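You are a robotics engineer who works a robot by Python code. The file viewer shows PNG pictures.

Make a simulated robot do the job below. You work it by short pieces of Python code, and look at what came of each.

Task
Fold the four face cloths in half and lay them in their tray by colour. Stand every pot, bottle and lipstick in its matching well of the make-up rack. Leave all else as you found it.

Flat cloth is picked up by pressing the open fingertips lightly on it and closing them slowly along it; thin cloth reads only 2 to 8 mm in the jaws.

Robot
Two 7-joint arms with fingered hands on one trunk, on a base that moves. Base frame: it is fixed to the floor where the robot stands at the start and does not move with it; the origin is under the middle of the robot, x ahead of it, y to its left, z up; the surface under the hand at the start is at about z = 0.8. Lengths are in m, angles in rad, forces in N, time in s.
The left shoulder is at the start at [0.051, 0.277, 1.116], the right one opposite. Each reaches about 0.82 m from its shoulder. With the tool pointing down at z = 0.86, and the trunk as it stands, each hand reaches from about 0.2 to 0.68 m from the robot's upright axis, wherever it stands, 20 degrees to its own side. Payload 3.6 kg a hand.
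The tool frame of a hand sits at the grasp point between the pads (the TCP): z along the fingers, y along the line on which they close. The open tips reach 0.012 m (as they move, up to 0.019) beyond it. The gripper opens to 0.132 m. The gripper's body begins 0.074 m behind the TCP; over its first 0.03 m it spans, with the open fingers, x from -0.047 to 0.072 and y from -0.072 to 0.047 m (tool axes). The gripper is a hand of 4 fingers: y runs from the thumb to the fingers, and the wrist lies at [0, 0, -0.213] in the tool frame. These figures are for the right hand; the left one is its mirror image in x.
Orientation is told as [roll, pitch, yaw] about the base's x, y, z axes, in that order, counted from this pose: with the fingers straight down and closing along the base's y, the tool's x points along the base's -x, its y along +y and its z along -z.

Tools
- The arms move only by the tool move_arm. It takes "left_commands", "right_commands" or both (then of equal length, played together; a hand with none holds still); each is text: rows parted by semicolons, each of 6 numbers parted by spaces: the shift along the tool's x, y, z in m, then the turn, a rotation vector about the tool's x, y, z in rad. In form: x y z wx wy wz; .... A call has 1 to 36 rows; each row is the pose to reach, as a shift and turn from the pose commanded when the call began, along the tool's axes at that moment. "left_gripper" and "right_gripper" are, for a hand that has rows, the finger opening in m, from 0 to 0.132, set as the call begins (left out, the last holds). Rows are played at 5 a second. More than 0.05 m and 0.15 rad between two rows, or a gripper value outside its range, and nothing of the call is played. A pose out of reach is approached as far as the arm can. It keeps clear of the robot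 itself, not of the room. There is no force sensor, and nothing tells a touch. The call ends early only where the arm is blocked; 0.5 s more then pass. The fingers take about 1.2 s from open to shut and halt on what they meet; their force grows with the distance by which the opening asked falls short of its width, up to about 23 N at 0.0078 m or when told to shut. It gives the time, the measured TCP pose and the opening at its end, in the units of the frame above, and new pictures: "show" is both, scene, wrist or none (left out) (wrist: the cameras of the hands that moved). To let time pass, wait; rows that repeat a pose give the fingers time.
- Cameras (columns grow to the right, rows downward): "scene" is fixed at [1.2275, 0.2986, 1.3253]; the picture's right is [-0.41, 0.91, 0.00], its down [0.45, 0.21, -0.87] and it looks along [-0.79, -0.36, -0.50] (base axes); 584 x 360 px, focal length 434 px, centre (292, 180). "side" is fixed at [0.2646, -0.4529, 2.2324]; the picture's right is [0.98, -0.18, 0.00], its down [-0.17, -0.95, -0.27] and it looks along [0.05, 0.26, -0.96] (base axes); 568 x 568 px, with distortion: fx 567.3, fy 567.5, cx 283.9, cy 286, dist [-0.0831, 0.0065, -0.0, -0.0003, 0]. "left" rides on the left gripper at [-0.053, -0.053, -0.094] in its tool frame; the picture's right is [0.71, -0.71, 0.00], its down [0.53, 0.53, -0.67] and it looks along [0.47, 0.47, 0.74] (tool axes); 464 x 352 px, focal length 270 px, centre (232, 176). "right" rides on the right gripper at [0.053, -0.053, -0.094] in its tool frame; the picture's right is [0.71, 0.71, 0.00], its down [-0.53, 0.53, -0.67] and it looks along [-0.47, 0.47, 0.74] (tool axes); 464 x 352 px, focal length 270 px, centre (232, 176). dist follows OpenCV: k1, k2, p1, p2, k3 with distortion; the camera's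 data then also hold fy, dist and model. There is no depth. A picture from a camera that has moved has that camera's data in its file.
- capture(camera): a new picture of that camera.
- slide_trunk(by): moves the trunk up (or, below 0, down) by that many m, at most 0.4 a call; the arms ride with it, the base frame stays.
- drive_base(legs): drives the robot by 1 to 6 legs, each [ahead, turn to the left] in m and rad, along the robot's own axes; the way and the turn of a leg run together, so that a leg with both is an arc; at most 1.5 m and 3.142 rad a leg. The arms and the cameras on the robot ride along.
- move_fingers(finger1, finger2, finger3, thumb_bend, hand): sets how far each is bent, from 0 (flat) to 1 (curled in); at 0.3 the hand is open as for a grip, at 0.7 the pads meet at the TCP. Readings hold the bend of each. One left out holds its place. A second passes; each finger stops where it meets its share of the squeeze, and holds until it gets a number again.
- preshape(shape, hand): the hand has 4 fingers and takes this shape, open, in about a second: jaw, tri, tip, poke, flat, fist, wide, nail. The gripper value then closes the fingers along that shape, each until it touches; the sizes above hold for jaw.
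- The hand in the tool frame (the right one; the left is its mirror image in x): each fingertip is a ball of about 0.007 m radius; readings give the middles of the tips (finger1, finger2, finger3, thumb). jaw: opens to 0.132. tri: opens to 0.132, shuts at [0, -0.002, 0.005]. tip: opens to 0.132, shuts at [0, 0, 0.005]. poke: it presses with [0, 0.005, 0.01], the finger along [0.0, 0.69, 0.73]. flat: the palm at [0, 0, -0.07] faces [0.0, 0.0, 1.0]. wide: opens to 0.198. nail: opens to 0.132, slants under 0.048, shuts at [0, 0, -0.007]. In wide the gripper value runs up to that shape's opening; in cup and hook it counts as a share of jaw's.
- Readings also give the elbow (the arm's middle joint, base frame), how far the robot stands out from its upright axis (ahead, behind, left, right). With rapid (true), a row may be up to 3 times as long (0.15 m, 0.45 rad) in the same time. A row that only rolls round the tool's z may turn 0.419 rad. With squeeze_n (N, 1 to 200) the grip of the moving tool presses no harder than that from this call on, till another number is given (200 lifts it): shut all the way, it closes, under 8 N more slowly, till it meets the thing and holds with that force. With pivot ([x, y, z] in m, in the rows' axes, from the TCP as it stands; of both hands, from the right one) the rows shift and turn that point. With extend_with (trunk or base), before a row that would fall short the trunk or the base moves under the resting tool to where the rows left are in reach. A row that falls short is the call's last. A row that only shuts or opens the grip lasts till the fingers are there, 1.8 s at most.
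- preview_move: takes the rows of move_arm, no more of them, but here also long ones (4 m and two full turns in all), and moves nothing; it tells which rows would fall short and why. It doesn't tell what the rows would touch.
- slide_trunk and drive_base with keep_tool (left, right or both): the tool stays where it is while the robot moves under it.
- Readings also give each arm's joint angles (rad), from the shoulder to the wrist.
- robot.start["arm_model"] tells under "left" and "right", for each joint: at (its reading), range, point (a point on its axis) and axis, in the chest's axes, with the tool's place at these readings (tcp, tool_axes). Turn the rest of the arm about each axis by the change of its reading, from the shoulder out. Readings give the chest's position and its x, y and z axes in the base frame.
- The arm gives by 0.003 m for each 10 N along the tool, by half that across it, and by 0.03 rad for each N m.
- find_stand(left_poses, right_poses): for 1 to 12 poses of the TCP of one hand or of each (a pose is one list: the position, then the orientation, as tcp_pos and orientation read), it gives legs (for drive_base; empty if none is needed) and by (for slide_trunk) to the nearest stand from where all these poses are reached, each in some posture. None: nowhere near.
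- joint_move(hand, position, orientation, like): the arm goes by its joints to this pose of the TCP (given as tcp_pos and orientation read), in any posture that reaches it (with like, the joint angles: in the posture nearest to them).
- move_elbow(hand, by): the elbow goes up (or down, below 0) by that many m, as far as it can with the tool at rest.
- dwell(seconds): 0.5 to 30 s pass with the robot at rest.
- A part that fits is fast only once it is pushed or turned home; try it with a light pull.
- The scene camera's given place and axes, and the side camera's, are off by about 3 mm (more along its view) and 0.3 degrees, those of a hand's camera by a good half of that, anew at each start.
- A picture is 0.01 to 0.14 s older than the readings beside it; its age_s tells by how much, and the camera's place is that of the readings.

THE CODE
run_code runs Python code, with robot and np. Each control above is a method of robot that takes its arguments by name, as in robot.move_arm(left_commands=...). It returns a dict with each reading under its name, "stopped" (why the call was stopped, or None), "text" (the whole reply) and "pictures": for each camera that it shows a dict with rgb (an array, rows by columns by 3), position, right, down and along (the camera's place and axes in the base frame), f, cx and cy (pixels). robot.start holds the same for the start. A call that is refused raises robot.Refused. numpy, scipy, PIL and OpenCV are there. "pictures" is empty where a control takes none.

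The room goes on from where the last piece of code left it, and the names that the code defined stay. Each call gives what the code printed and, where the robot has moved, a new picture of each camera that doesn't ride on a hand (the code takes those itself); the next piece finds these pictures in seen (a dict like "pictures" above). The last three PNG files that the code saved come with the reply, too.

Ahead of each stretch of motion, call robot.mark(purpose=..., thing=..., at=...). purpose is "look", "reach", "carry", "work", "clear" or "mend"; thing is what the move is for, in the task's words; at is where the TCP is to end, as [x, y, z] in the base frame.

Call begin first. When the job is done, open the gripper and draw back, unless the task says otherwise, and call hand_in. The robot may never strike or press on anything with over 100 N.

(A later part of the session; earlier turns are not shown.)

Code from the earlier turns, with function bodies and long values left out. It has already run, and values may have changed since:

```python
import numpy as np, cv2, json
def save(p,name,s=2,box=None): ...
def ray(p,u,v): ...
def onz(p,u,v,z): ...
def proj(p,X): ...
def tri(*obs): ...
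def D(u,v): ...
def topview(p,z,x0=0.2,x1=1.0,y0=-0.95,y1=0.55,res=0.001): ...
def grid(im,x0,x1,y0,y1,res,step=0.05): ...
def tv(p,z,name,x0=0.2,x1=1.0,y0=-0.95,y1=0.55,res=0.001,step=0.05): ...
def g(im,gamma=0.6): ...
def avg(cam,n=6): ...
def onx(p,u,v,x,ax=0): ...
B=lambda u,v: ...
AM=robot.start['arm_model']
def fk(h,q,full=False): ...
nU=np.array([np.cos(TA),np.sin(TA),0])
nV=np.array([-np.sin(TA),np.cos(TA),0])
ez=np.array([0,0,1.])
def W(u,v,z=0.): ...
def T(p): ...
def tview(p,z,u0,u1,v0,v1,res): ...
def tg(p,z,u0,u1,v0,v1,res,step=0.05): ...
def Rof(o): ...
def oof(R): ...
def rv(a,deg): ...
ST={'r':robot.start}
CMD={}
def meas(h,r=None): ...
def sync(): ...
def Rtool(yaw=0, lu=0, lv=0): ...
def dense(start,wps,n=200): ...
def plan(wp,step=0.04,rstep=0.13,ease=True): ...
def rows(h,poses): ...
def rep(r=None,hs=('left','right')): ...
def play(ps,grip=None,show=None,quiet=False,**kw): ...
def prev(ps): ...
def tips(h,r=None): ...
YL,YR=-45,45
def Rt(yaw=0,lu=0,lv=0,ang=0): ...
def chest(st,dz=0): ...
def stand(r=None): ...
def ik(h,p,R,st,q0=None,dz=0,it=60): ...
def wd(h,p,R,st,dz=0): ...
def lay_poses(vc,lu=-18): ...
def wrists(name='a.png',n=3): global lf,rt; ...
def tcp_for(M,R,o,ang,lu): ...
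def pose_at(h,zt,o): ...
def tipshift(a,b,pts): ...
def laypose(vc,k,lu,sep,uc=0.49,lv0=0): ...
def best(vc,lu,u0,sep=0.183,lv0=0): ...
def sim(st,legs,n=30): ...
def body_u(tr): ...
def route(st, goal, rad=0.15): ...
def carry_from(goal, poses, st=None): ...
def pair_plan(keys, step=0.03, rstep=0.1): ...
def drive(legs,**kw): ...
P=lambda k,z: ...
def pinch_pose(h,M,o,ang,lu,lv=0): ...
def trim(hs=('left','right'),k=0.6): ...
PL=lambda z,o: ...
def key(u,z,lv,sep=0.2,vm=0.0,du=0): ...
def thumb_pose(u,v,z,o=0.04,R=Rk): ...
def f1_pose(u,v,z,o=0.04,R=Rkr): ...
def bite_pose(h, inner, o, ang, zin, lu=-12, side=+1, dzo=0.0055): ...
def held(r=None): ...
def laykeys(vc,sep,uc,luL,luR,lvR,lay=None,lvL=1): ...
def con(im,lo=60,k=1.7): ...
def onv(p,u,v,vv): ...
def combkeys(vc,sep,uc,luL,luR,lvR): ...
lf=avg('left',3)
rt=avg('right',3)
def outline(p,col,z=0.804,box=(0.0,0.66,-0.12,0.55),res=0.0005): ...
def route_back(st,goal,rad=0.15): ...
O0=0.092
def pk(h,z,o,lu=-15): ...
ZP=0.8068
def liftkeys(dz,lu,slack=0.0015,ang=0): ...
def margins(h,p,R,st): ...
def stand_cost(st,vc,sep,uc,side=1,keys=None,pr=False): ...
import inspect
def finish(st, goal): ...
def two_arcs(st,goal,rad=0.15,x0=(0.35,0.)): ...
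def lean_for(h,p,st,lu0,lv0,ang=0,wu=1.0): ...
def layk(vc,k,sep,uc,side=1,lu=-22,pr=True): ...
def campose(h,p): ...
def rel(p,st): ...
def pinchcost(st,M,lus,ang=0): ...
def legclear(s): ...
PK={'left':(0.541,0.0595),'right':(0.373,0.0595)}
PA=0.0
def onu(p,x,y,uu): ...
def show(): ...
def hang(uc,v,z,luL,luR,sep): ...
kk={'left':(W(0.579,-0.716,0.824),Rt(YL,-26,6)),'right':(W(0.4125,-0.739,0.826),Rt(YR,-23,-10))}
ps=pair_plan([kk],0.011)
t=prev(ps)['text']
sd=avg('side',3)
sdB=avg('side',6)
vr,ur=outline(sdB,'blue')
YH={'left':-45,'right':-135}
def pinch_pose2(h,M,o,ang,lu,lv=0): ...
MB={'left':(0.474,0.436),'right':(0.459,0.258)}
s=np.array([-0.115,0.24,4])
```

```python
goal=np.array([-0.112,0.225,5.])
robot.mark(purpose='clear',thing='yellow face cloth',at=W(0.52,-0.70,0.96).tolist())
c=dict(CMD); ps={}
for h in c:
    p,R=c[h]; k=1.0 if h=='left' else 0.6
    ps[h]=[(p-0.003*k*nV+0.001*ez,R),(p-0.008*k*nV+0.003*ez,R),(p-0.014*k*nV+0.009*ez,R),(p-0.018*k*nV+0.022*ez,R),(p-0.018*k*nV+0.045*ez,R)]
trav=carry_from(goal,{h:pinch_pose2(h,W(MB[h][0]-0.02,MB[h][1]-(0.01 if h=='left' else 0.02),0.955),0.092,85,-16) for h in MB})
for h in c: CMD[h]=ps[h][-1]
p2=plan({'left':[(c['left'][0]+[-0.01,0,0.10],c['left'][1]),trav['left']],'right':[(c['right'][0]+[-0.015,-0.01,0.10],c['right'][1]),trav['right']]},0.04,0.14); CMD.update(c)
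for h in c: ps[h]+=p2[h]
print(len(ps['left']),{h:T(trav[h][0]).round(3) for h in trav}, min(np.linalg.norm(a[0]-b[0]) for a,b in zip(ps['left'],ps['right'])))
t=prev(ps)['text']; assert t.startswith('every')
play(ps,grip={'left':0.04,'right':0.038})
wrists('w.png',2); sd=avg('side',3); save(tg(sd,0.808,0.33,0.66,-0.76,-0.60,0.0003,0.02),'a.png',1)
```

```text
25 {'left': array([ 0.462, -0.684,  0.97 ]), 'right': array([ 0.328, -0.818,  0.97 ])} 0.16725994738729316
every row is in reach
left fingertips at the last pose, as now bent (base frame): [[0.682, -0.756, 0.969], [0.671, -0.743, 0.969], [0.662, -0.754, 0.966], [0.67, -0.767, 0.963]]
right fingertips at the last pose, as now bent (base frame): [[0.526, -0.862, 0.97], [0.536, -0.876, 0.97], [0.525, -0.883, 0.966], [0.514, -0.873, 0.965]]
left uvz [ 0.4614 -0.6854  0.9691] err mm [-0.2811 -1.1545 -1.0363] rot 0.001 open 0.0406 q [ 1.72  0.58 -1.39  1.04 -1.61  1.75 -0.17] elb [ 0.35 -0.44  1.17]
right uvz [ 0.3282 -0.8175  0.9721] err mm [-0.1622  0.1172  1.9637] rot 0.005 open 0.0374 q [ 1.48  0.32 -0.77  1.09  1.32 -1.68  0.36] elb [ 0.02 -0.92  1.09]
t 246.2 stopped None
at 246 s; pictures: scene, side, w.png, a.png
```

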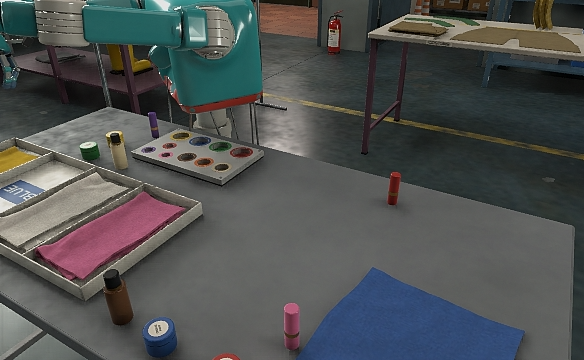

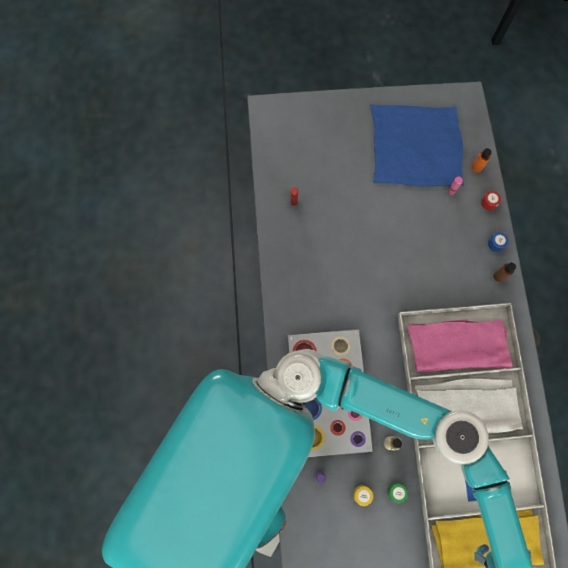

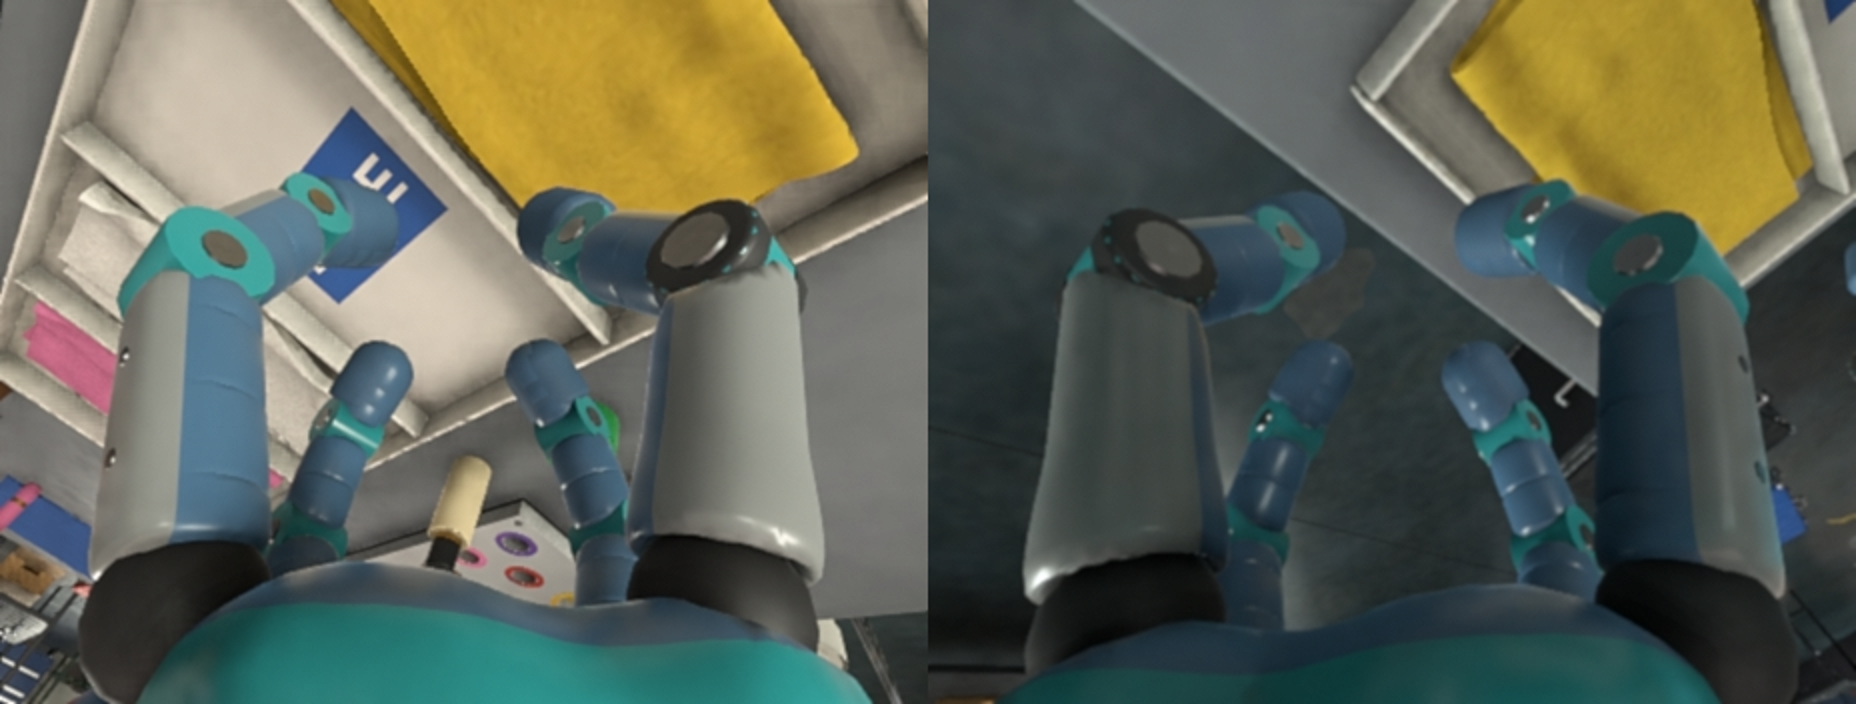

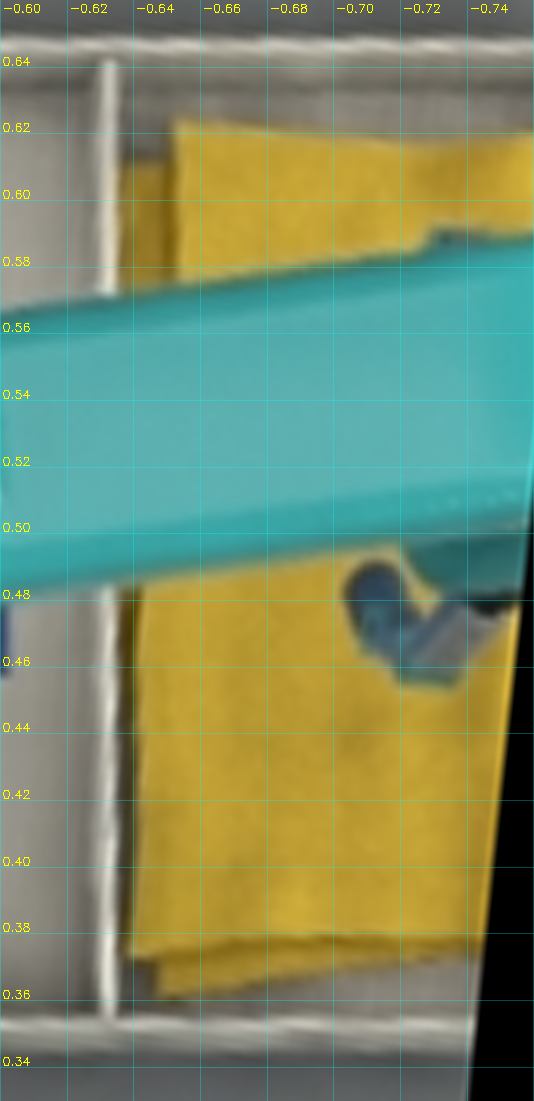

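```python
robot.mark(purpose='reach',thing='blue face cloth',at=W(0.474,0.47,0.83).tolist())
lg=[[-0.18,-0.70],[-0.74,0.0]]
S=sim(stand(),lg); print(S[[29,59]].round(3))
drive(lg)
st=stand()
for a in (0.0,0.06,0.1,0.14,0.18): 
    S=sim(st,[[a,np.radians(goal[2]-st[2])]]); dr=np.outer(np.linspace(0,1,30),[-0.01,-0.06,0]); print(a,(S+dr)[-1].round(3),round(min(legclear(s) for s in S),3))
```

```text
[[ -0.224  -0.349 -75.545]
 [ -0.409   0.367 -75.545]]
stand [ -0.4051   0.3571 -76.2903] stopped None t 252.3 chest [-0.0854, 0.3568, 1.0941]
0.0 [-0.415  0.297  5.   ] 0.101
0.06 [-0.37   0.265  5.   ] 0.085
0.1 [-0.34   0.244  5.   ] 0.074
0.14 [-0.311  0.222  5.   ] 0.06
0.18 [-0.281  0.201  5.   ] 0.044
at 252 s; pictures: scene, side
```

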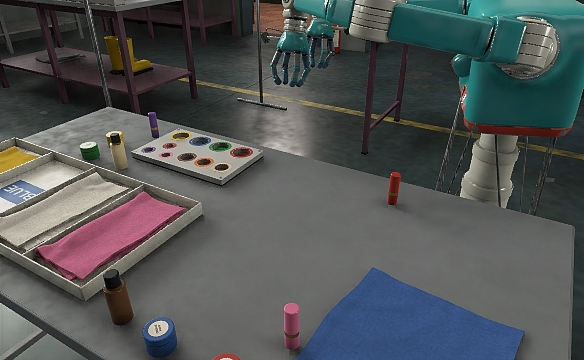

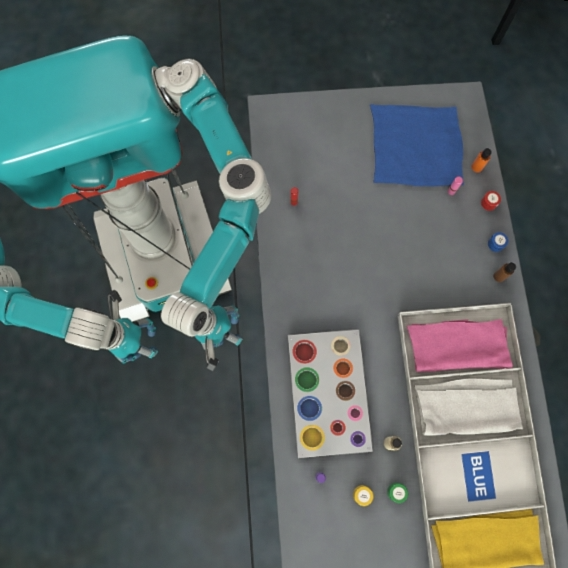

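```python
drive([[0.155,float(np.radians(goal[2]-st[2]))]])
st=stand(); best=[]
for dh in np.arange(-8,8.1,1):
    a=(-0.112-st[0])/np.cos(np.radians(st[2]+dh/2)); e=sim(st,[[a,np.radians(dh)]])[-1]
    m=min(margins(h,*pinch_pose2(h,W(*MB[h],0.807),0.092,85,{'left':-15,'right':-17}[h]),e)[0] for h in MB)
    print(dh,round(a,3),e.round(3),round(legclear(e),3),round(m,3))
```

```text
stand [-0.2846  0.2053  9.7107] stopped None t 257.0 chest [0.0291, 0.2067, 1.0949]
-8.0 0.173 [-0.112  0.223  1.711] 0.04 -0.003
-7.0 0.174 [-0.112  0.224  2.711] 0.036 0.002
-6.0 0.174 [-0.112  0.226  3.711] 0.031 0.008
-5.0 0.174 [-0.112  0.227  4.711] 0.026 0.013
-4.0 0.174 [-0.112  0.229  5.711] 0.02 0.013
-3.0 0.174 [-0.112  0.23   6.711] 0.015 0.008
-2.0 0.175 [-0.112  0.232  7.711] 0.011 0.003
-1.0 0.175 [-0.112  0.233  8.711] 0.005 -0.002
0.0 0.175 [-0.112  0.235  9.711] -0.001 -0.007
1.0 0.175 [-0.112  0.236 10.711] -0.004 -0.012
2.0 0.176 [-0.112  0.238 11.711] -0.01 -0.017
3.0 0.176 [-0.112  0.239 12.711] -0.015 -0.022
4.0 0.176 [-0.112  0.241 13.711] -0.021 -0.027
5.0 0.177 [-0.112  0.243 14.711] -0.026 -0.032
6.0 0.177 [-0.112  0.244 15.711] -0.025 -0.037
7.0 0.177 [-0.112  0.246 16.711] -0.027 -0.042
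8.0 0.178 [-0.112  0.247 17.711] -0.032 -0.047
at 257 s; pictures: scene, side
```

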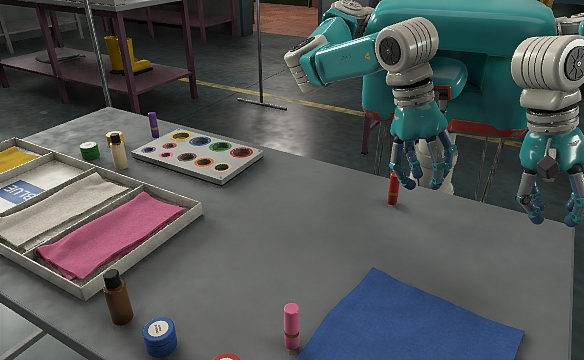

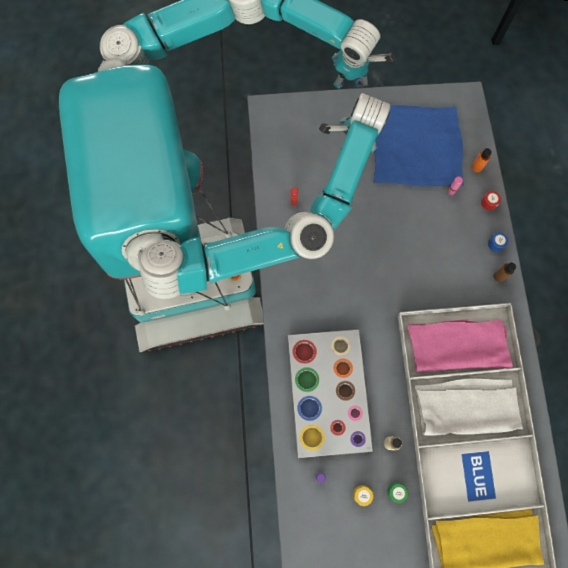

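```python
lg=[[0.06,float(np.radians(-5.0))],[0.113,0.]]
S=sim(st,lg); print(S[-1].round(3),min(legclear(s) for s in S))
drive(lg); st=stand()
print(legclear(st),[np.round(margins(h,*pinch_pose2(h,W(*MB[h],0.807),0.092,85,{'left':-15,'right':-17}[h]),st),3) for h in MB])
wrists('w.png',4); lfB,rtB=lf,rt
save(np.concatenate([np.array(tg(p,0.804,0.30,0.68,0.16,0.54,0.0004,0.02)) for p in (lf,rt)],1),'a.png',1)
```

```text
[-0.112  0.222  4.711] 0.030933588016573366
stand [-0.1132  0.2257  5.0125] stopped None t 259.4 chest [0.203, 0.2057, 1.0943]
0.02592439757305076 [array([0.016, 0.091]), array([0.013, 0.048])]
at 259 s; pictures: scene, side, w.png, a.png
```

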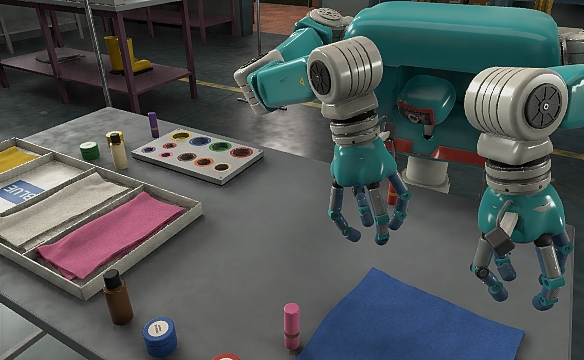

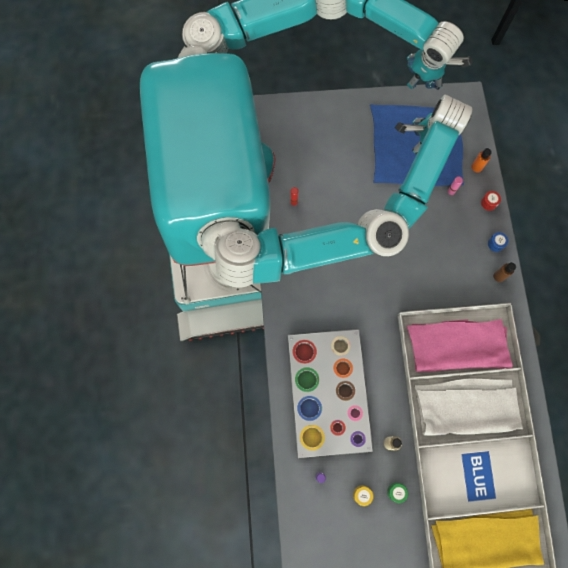

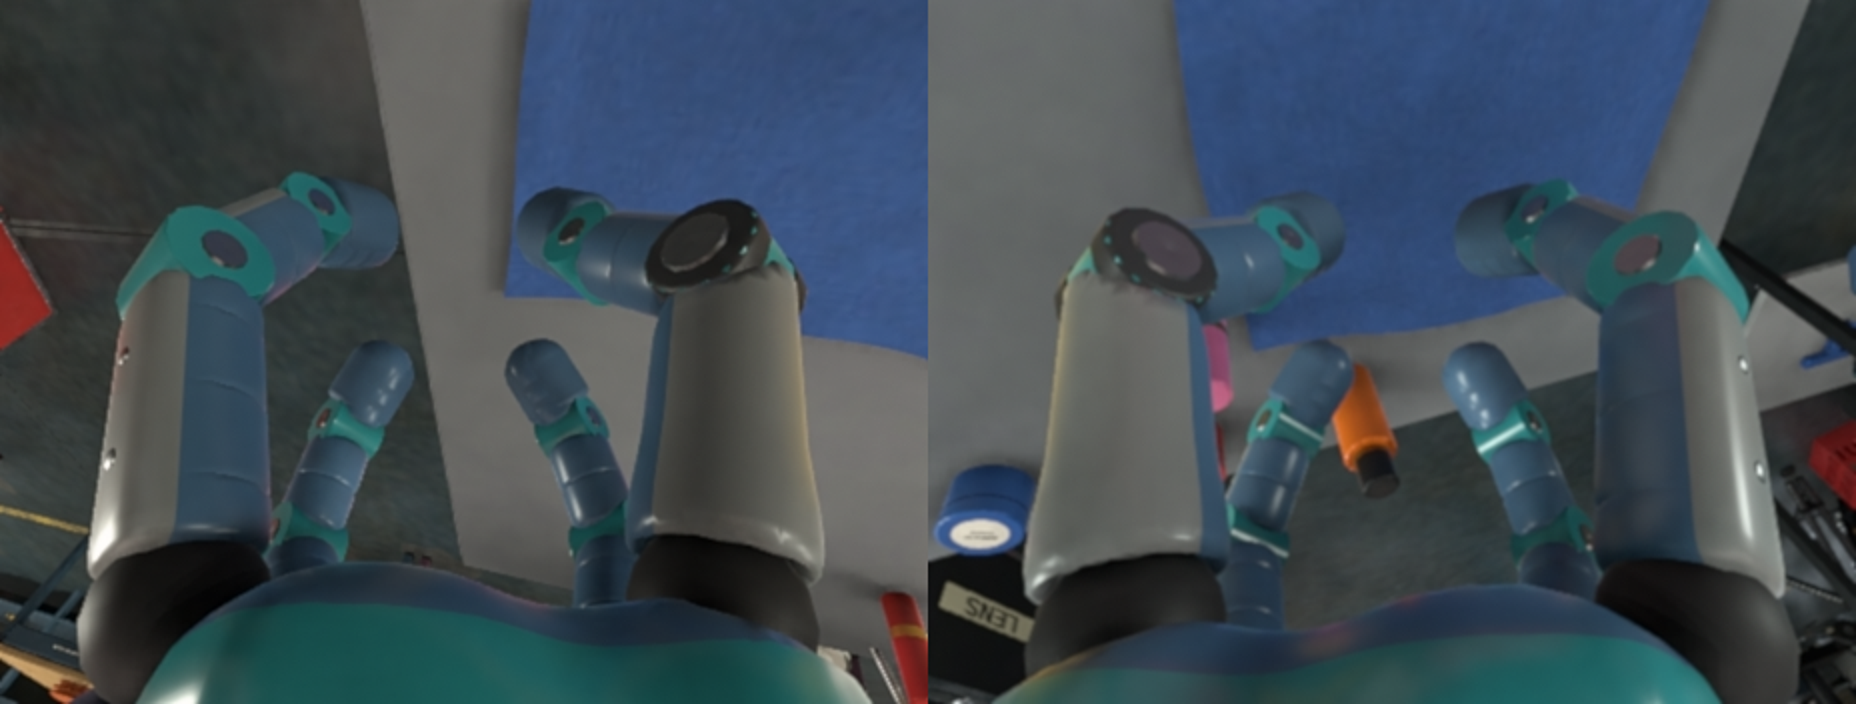

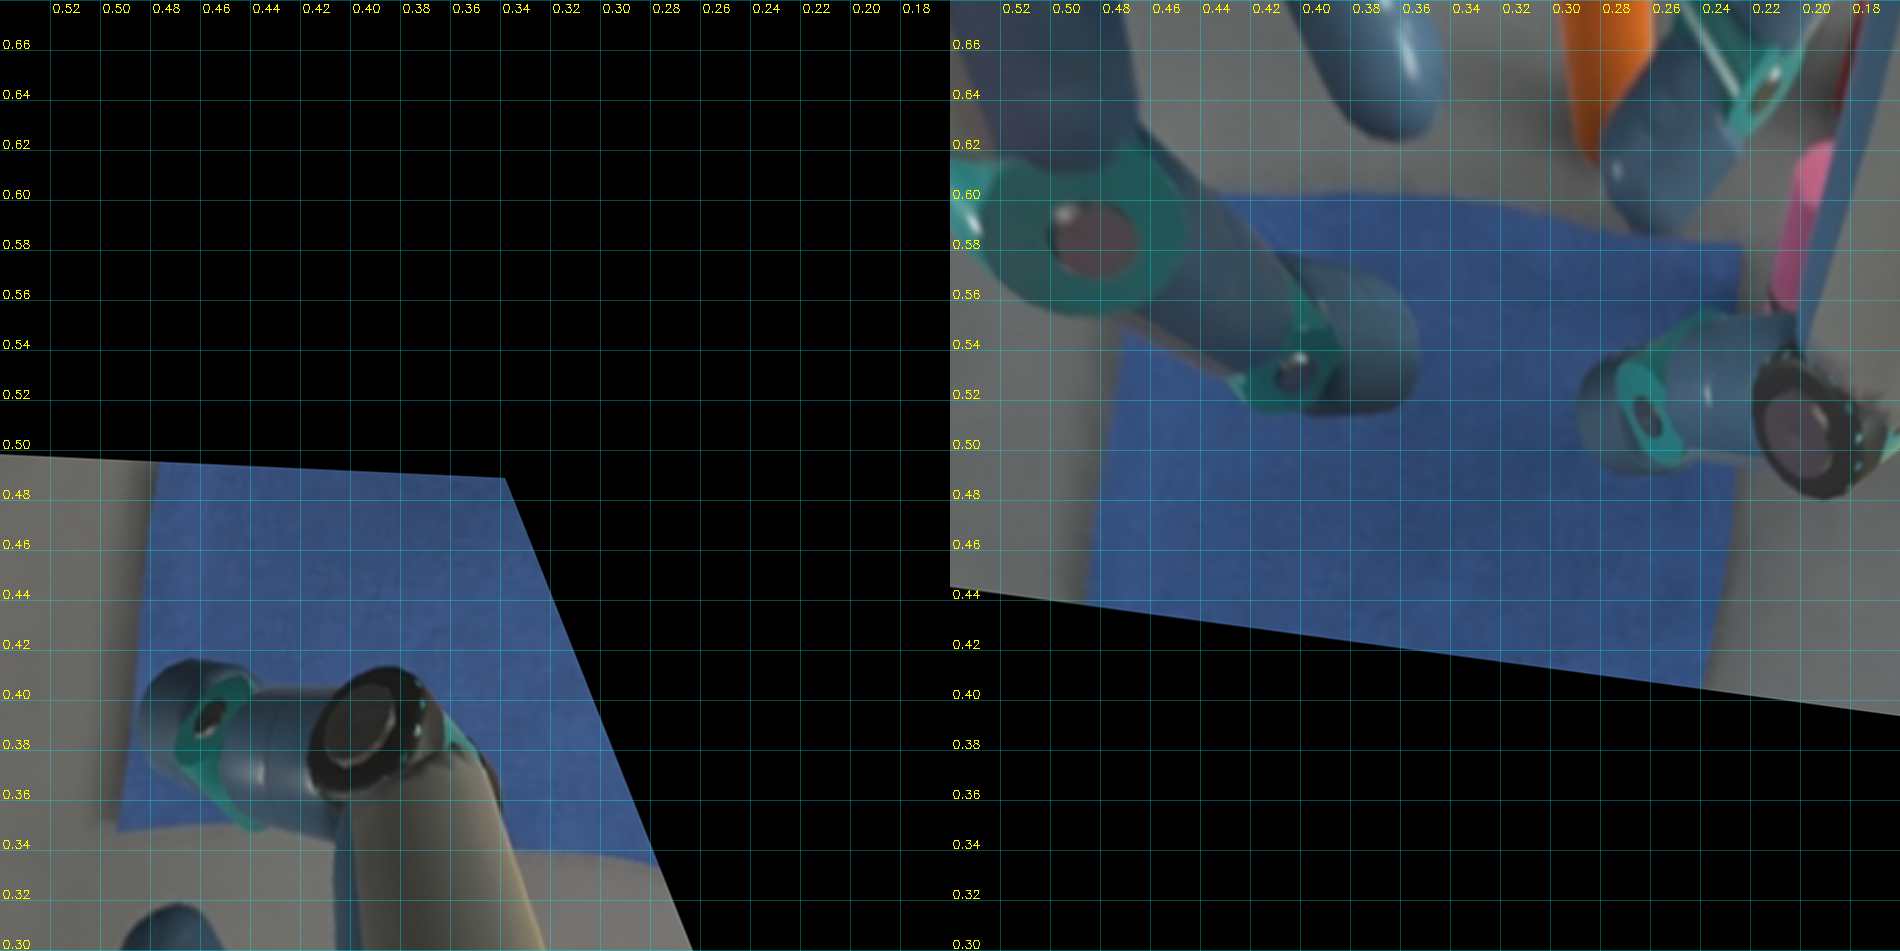

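```python
def pk(h,z,o,lu=-15): return pinch_pose2(h,W(*PK[h],z),o,PA,lu)
PK={'left':(0.4715,0.438),'right':(0.452,0.258)}; PA=84.0; LU={'left':-15,'right':-16}
ps=plan({h:[pk(h,0.85,O0,LU[h]),pk(h,0.807,O0,LU[h]),pk(h,0.807,0.02,LU[h]),pk(h,0.96,0.02,LU[h])] for h in PK}); t=prev(ps)['text']; assert t.startswith('every')
robot.mark(purpose='reach',thing='blue face cloth',at=pk('left',0.807,O0,LU['left'])[0].tolist())
wp={h:[pk(h,0.885,O0,LU[h]),pk(h,0.828,O0,LU[h])] for h in PK}
r=play(plan(wp,0.03),grip={h:O0 for h in PK},squeeze_n=10)
for h in PK: print(tips(h).round(4).tolist())
wrists('w.png',2)
```

```text
every row is in reach
left fingertips at the last pose, as now bent (base frame): [[0.816, 0.387, 0.967], [0.778, 0.394, 0.968], [0.772, 0.359, 0.958], [0.808, 0.35, 0.958]]
right fingertips at the last pose, as now bent (base frame): [[0.743, 0.216, 0.968], [0.779, 0.209, 0.968], [0.771, 0.174, 0.957], [0.735, 0.182, 0.957]]
left uvz [0.4752 0.472  0.8433] err mm [ 0.0077 -0.6792  0.7707] rot 0.004 open 0.0917 q [ 1.53  0.51 -1.45  0.95 -1.7   1.54 -0.21] elb [0.22 0.57 1.1 ]
right uvz [0.4547 0.2918 0.8444] err mm [-0.9665 -0.649   1.2637] rot 0.005 open 0.0895 q [ 1.34  0.18 -0.85  0.91  1.2  -1.46  0.26] elb [0.26 0.01 1.03]
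t 260.9 stopped None
[[0.5142, 0.5053, 0.8473], [0.4425, 0.5128, 0.8476], [0.4345, 0.442, 0.8287], [0.5076, 0.4339, 0.8287]]
[[0.4215, 0.3316, 0.8495], [0.4952, 0.3244, 0.8501], [0.488, 0.2545, 0.8295], [0.4138, 0.261, 0.829]]
at 261 s; pictures: scene, side, w.png
```

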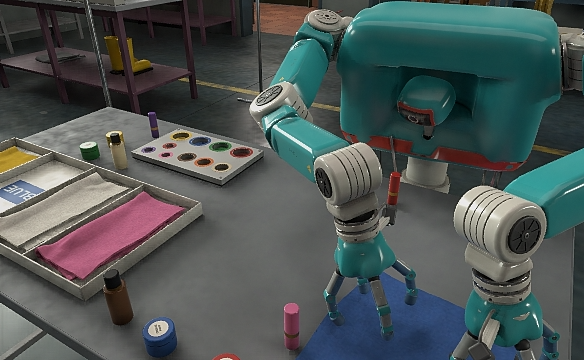

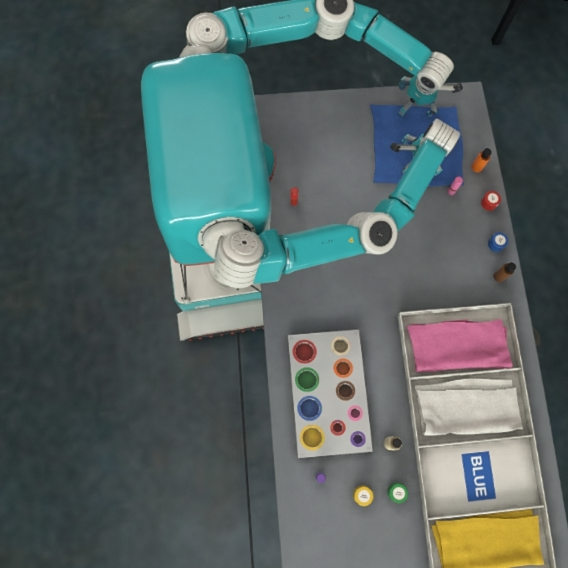

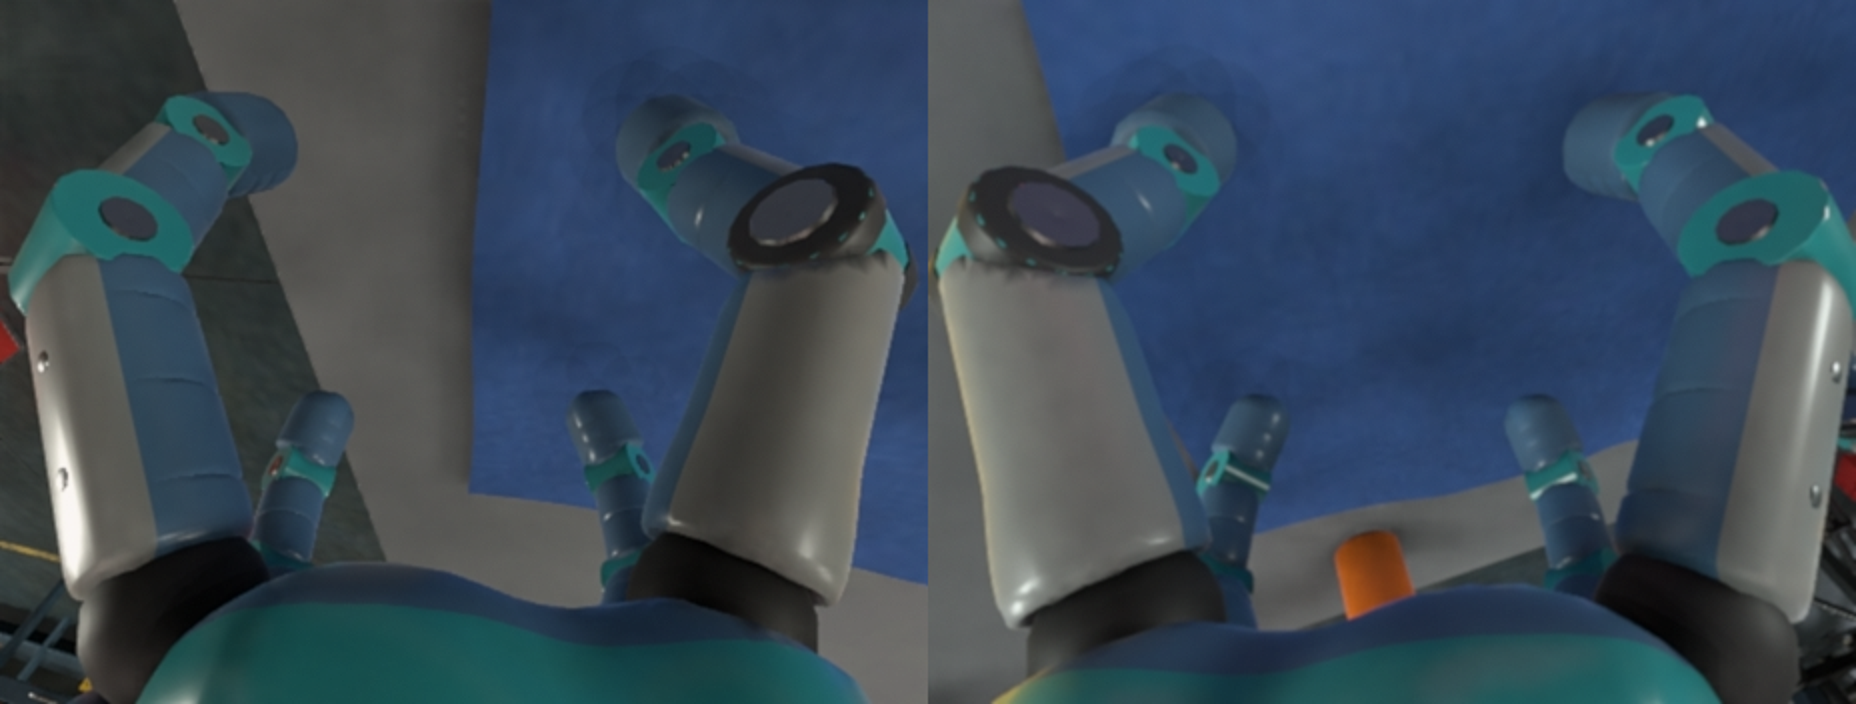

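```python
trim(k=0.5)
robot.mark(purpose='work',thing='blue face cloth',at=pk('left',0.807,0.02,LU['left'])[0].tolist())
r=play(plan({h:[pk(h,ZP,O0,LU[h])] for h in PK},step=0.011))
for h in PK: print(tips(h)[:,2].round(4).tolist())
for o,z in ((0.074,0.8068),(0.056,0.8065),(0.04,0.8063)):
    r=play({h:[pk(h,z,o,LU[h])] for h in PK},grip={h:o for h in PK},quiet=True); show()
wrists('w.png',1)
```

```text
left uvz [0.473  0.4736 0.825 ] err mm [-2.1612  0.9133  3.6707] rot 0.004 open 0.0916 q [ 1.5   0.49 -1.46  0.94 -1.71  1.5  -0.22] elb [0.22 0.57 1.09]
right uvz [0.4556 0.2924 0.8253] err mm [-0.0211 -0.0521  3.3637] rot 0.002 open 0.0894 q [ 1.31  0.17 -0.86  0.88  1.18 -1.43  0.24] elb [0.25 0.02 1.02]
t 261.7 stopped None
[0.8288, 0.8292, 0.811, 0.8105]
[0.8303, 0.8311, 0.8105, 0.8098]
left 0.0801 [[0.509, 0.4973, 0.8252], [0.4462, 0.5036, 0.8251], [0.4379, 0.4411, 0.8084], [0.5042, 0.4347, 0.8087]]
right 0.0793 [[0.4258, 0.3231, 0.8277], [0.489, 0.3158, 0.8284], [0.4845, 0.2532, 0.8091], [0.4183, 0.2611, 0.8095]]
left 0.0414 [[0.4882, 0.4718, 0.8196], [0.4597, 0.4745, 0.8192], [0.4547, 0.4461, 0.8123], [0.4888, 0.4398, 0.8099]]
right 0.0431 [[0.4423, 0.2965, 0.8198], [0.4714, 0.2931, 0.8201], [0.4683, 0.2644, 0.8112], [0.4363, 0.2656, 0.8114]]
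left 0.0365 [[0.4874, 0.4692, 0.8178], [0.4594, 0.4728, 0.8185], [0.4559, 0.4439, 0.8116], [0.4872, 0.4393, 0.8109]]
right 0.0348 [[0.4411, 0.2942, 0.818], [0.4712, 0.2908, 0.819], [0.4676, 0.2628, 0.811], [0.437, 0.2649, 0.8093]]
at 264 s; pictures: scene, side, w.png
```

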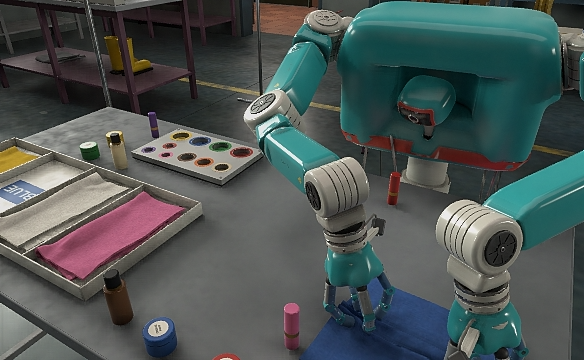

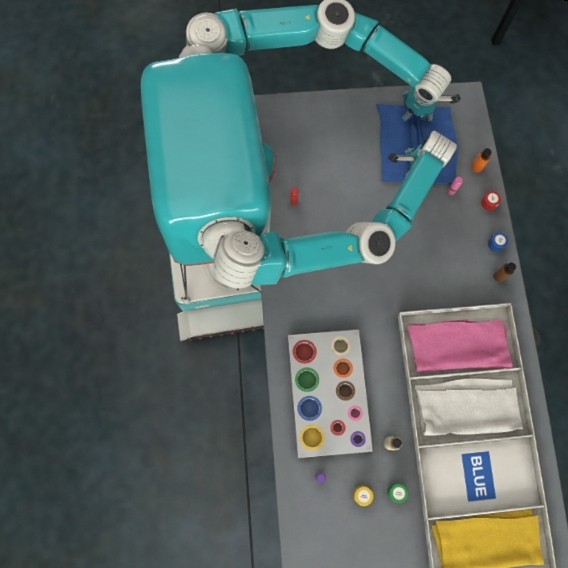

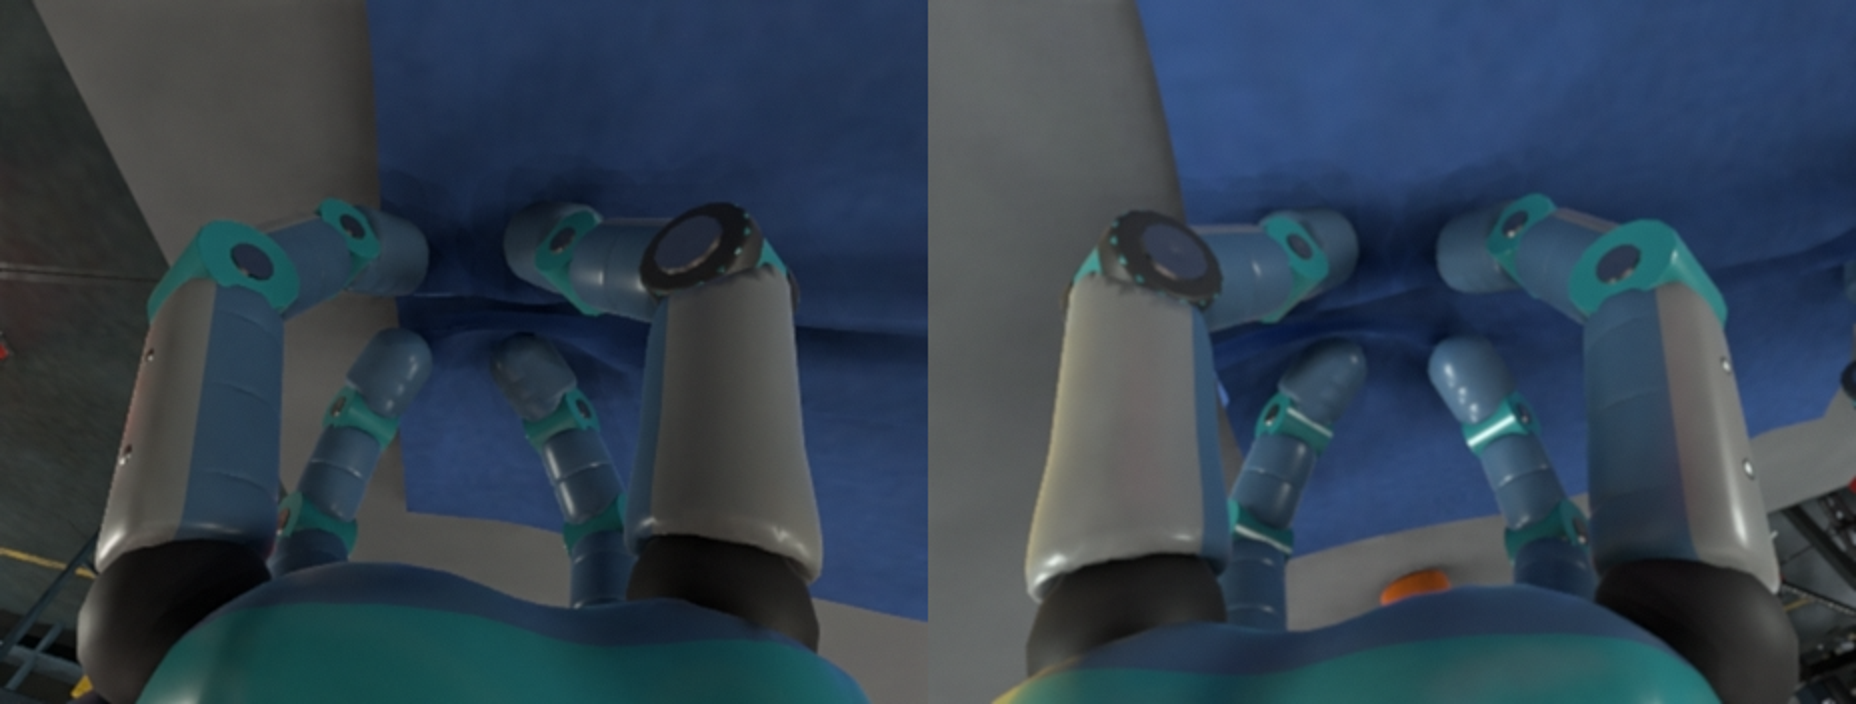

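```python
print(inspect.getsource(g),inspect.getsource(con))
wrists('w.png',6)
def br(im,k=2.2): return np.clip(im.astype(float)*k,0,255).astype(np.uint8)
save(np.concatenate([br(lf['rgb'])[60:260,140:464],br(rt['rgb'],2.0)[60:260,80:404]],1),'w.png',3)
sc=avg('scene',8); save(br(sc['rgb'],2.2),'a.png',8,(290,260,500,360))
sd=avg('side',6); save(br(np.array(tg(sd,0.804,0.30,0.68,0.16,0.54,0.0004,0.02)),1.8),'b.png',1)
```

```text
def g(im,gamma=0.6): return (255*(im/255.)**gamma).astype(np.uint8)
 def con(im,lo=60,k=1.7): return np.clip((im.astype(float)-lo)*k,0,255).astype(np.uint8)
at 264 s; pictures: w.png, a.png, b.png
```

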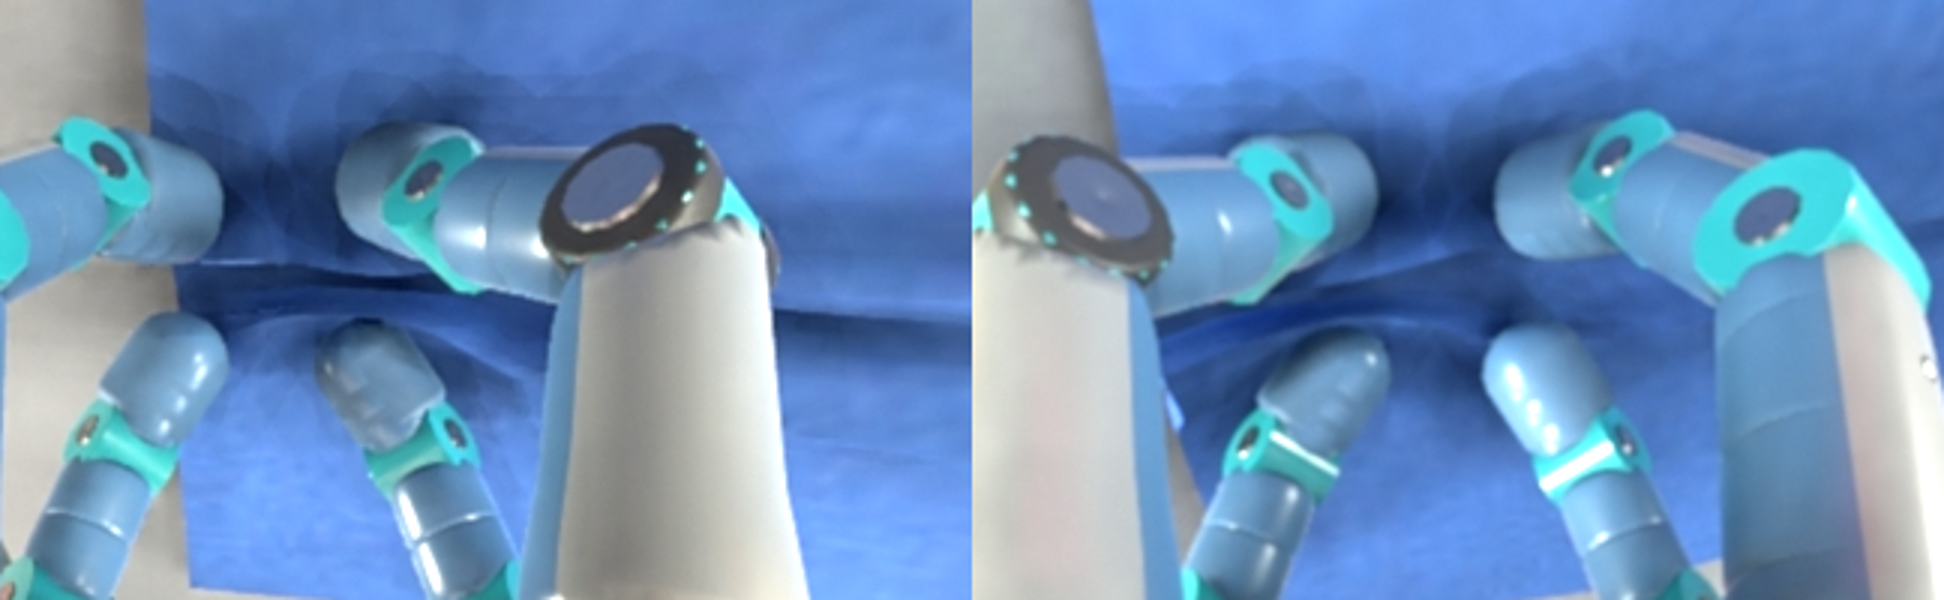

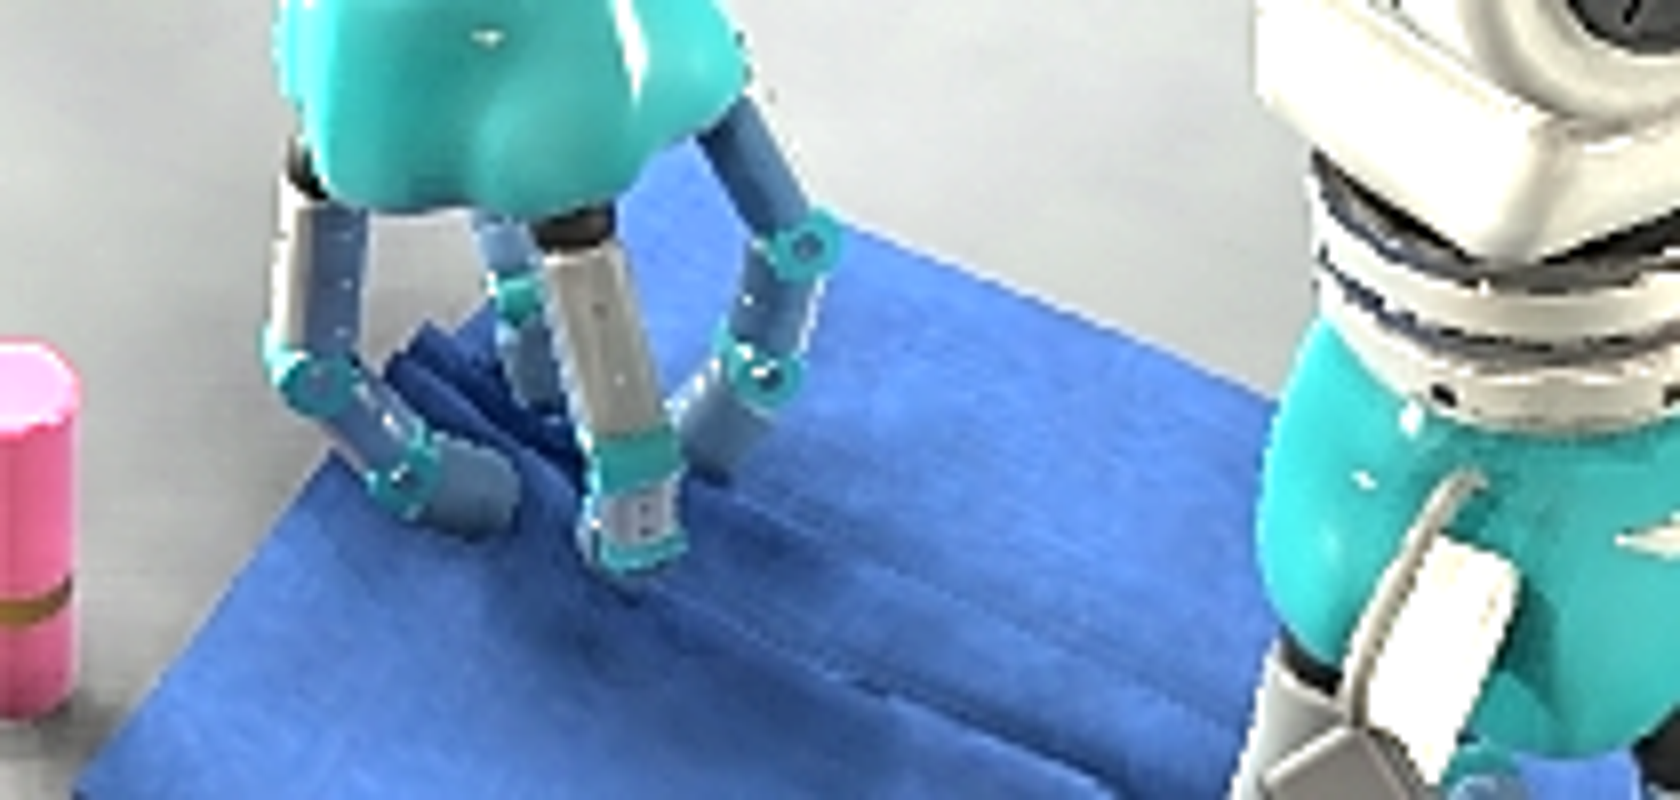

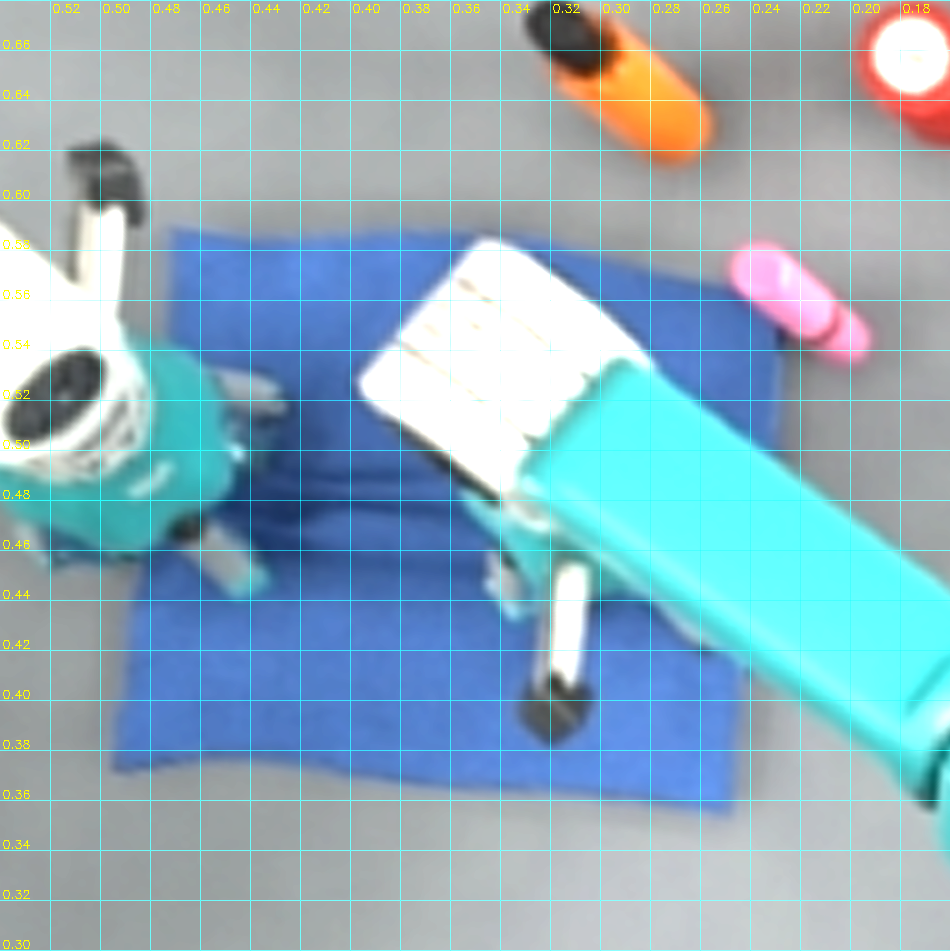

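```python
r=play({h:[pk(h,0.8063,0.026,LU[h])] for h in PK},grip={h:0.027 for h in PK},quiet=True)
r=play({h:[pk(h,0.8068,0.02,LU[h])]*2 for h in PK},grip={h:0.0 for h in PK},quiet=True); show()
ps=pair_plan([{h:(CMD[h][0]+0.042*ez,CMD[h][1]) for h in PK}],step=0.014)
r=play(ps,quiet=True); show()
def looks():
    global sc,sd
    wrists('w.png',3)
    save(np.concatenate([br(lf['rgb'])[40:260,140:464],br(rt['rgb'],2.0)[40:260,80:404]],1),'w.png',3)
    sc=avg('scene',5); save(br(sc['rgb'],2.2),'a.png',7,(290,240,540,360))
    sd=avg('side',4); save(br(np.array(tg(sd,0.804,0.30,0.68,0.16,0.54,0.0004,0.02)),1.8),'b.png',1)
looks()
```

```text
left 0.0245 [[0.4802, 0.4569, 0.8174], [0.4665, 0.4581, 0.8165], [0.4633, 0.4435, 0.8123], [0.4829, 0.4398, 0.8118]]
right 0.0215 [[0.4479, 0.2748, 0.8177], [0.4584, 0.2729, 0.8184], [0.4617, 0.2603, 0.8118], [0.4429, 0.2613, 0.8116]]
left 0.0208 [[0.4787, 0.4538, 0.8567], [0.4692, 0.4536, 0.8583], [0.4637, 0.4418, 0.8526], [0.4824, 0.4387, 0.852]]
right 0.0173 [[0.4491, 0.2743, 0.8555], [0.458, 0.2727, 0.8556], [0.461, 0.2608, 0.8505], [0.4438, 0.2625, 0.8506]]
at 268 s; pictures: scene, side, w.png, a.png, b.png
```

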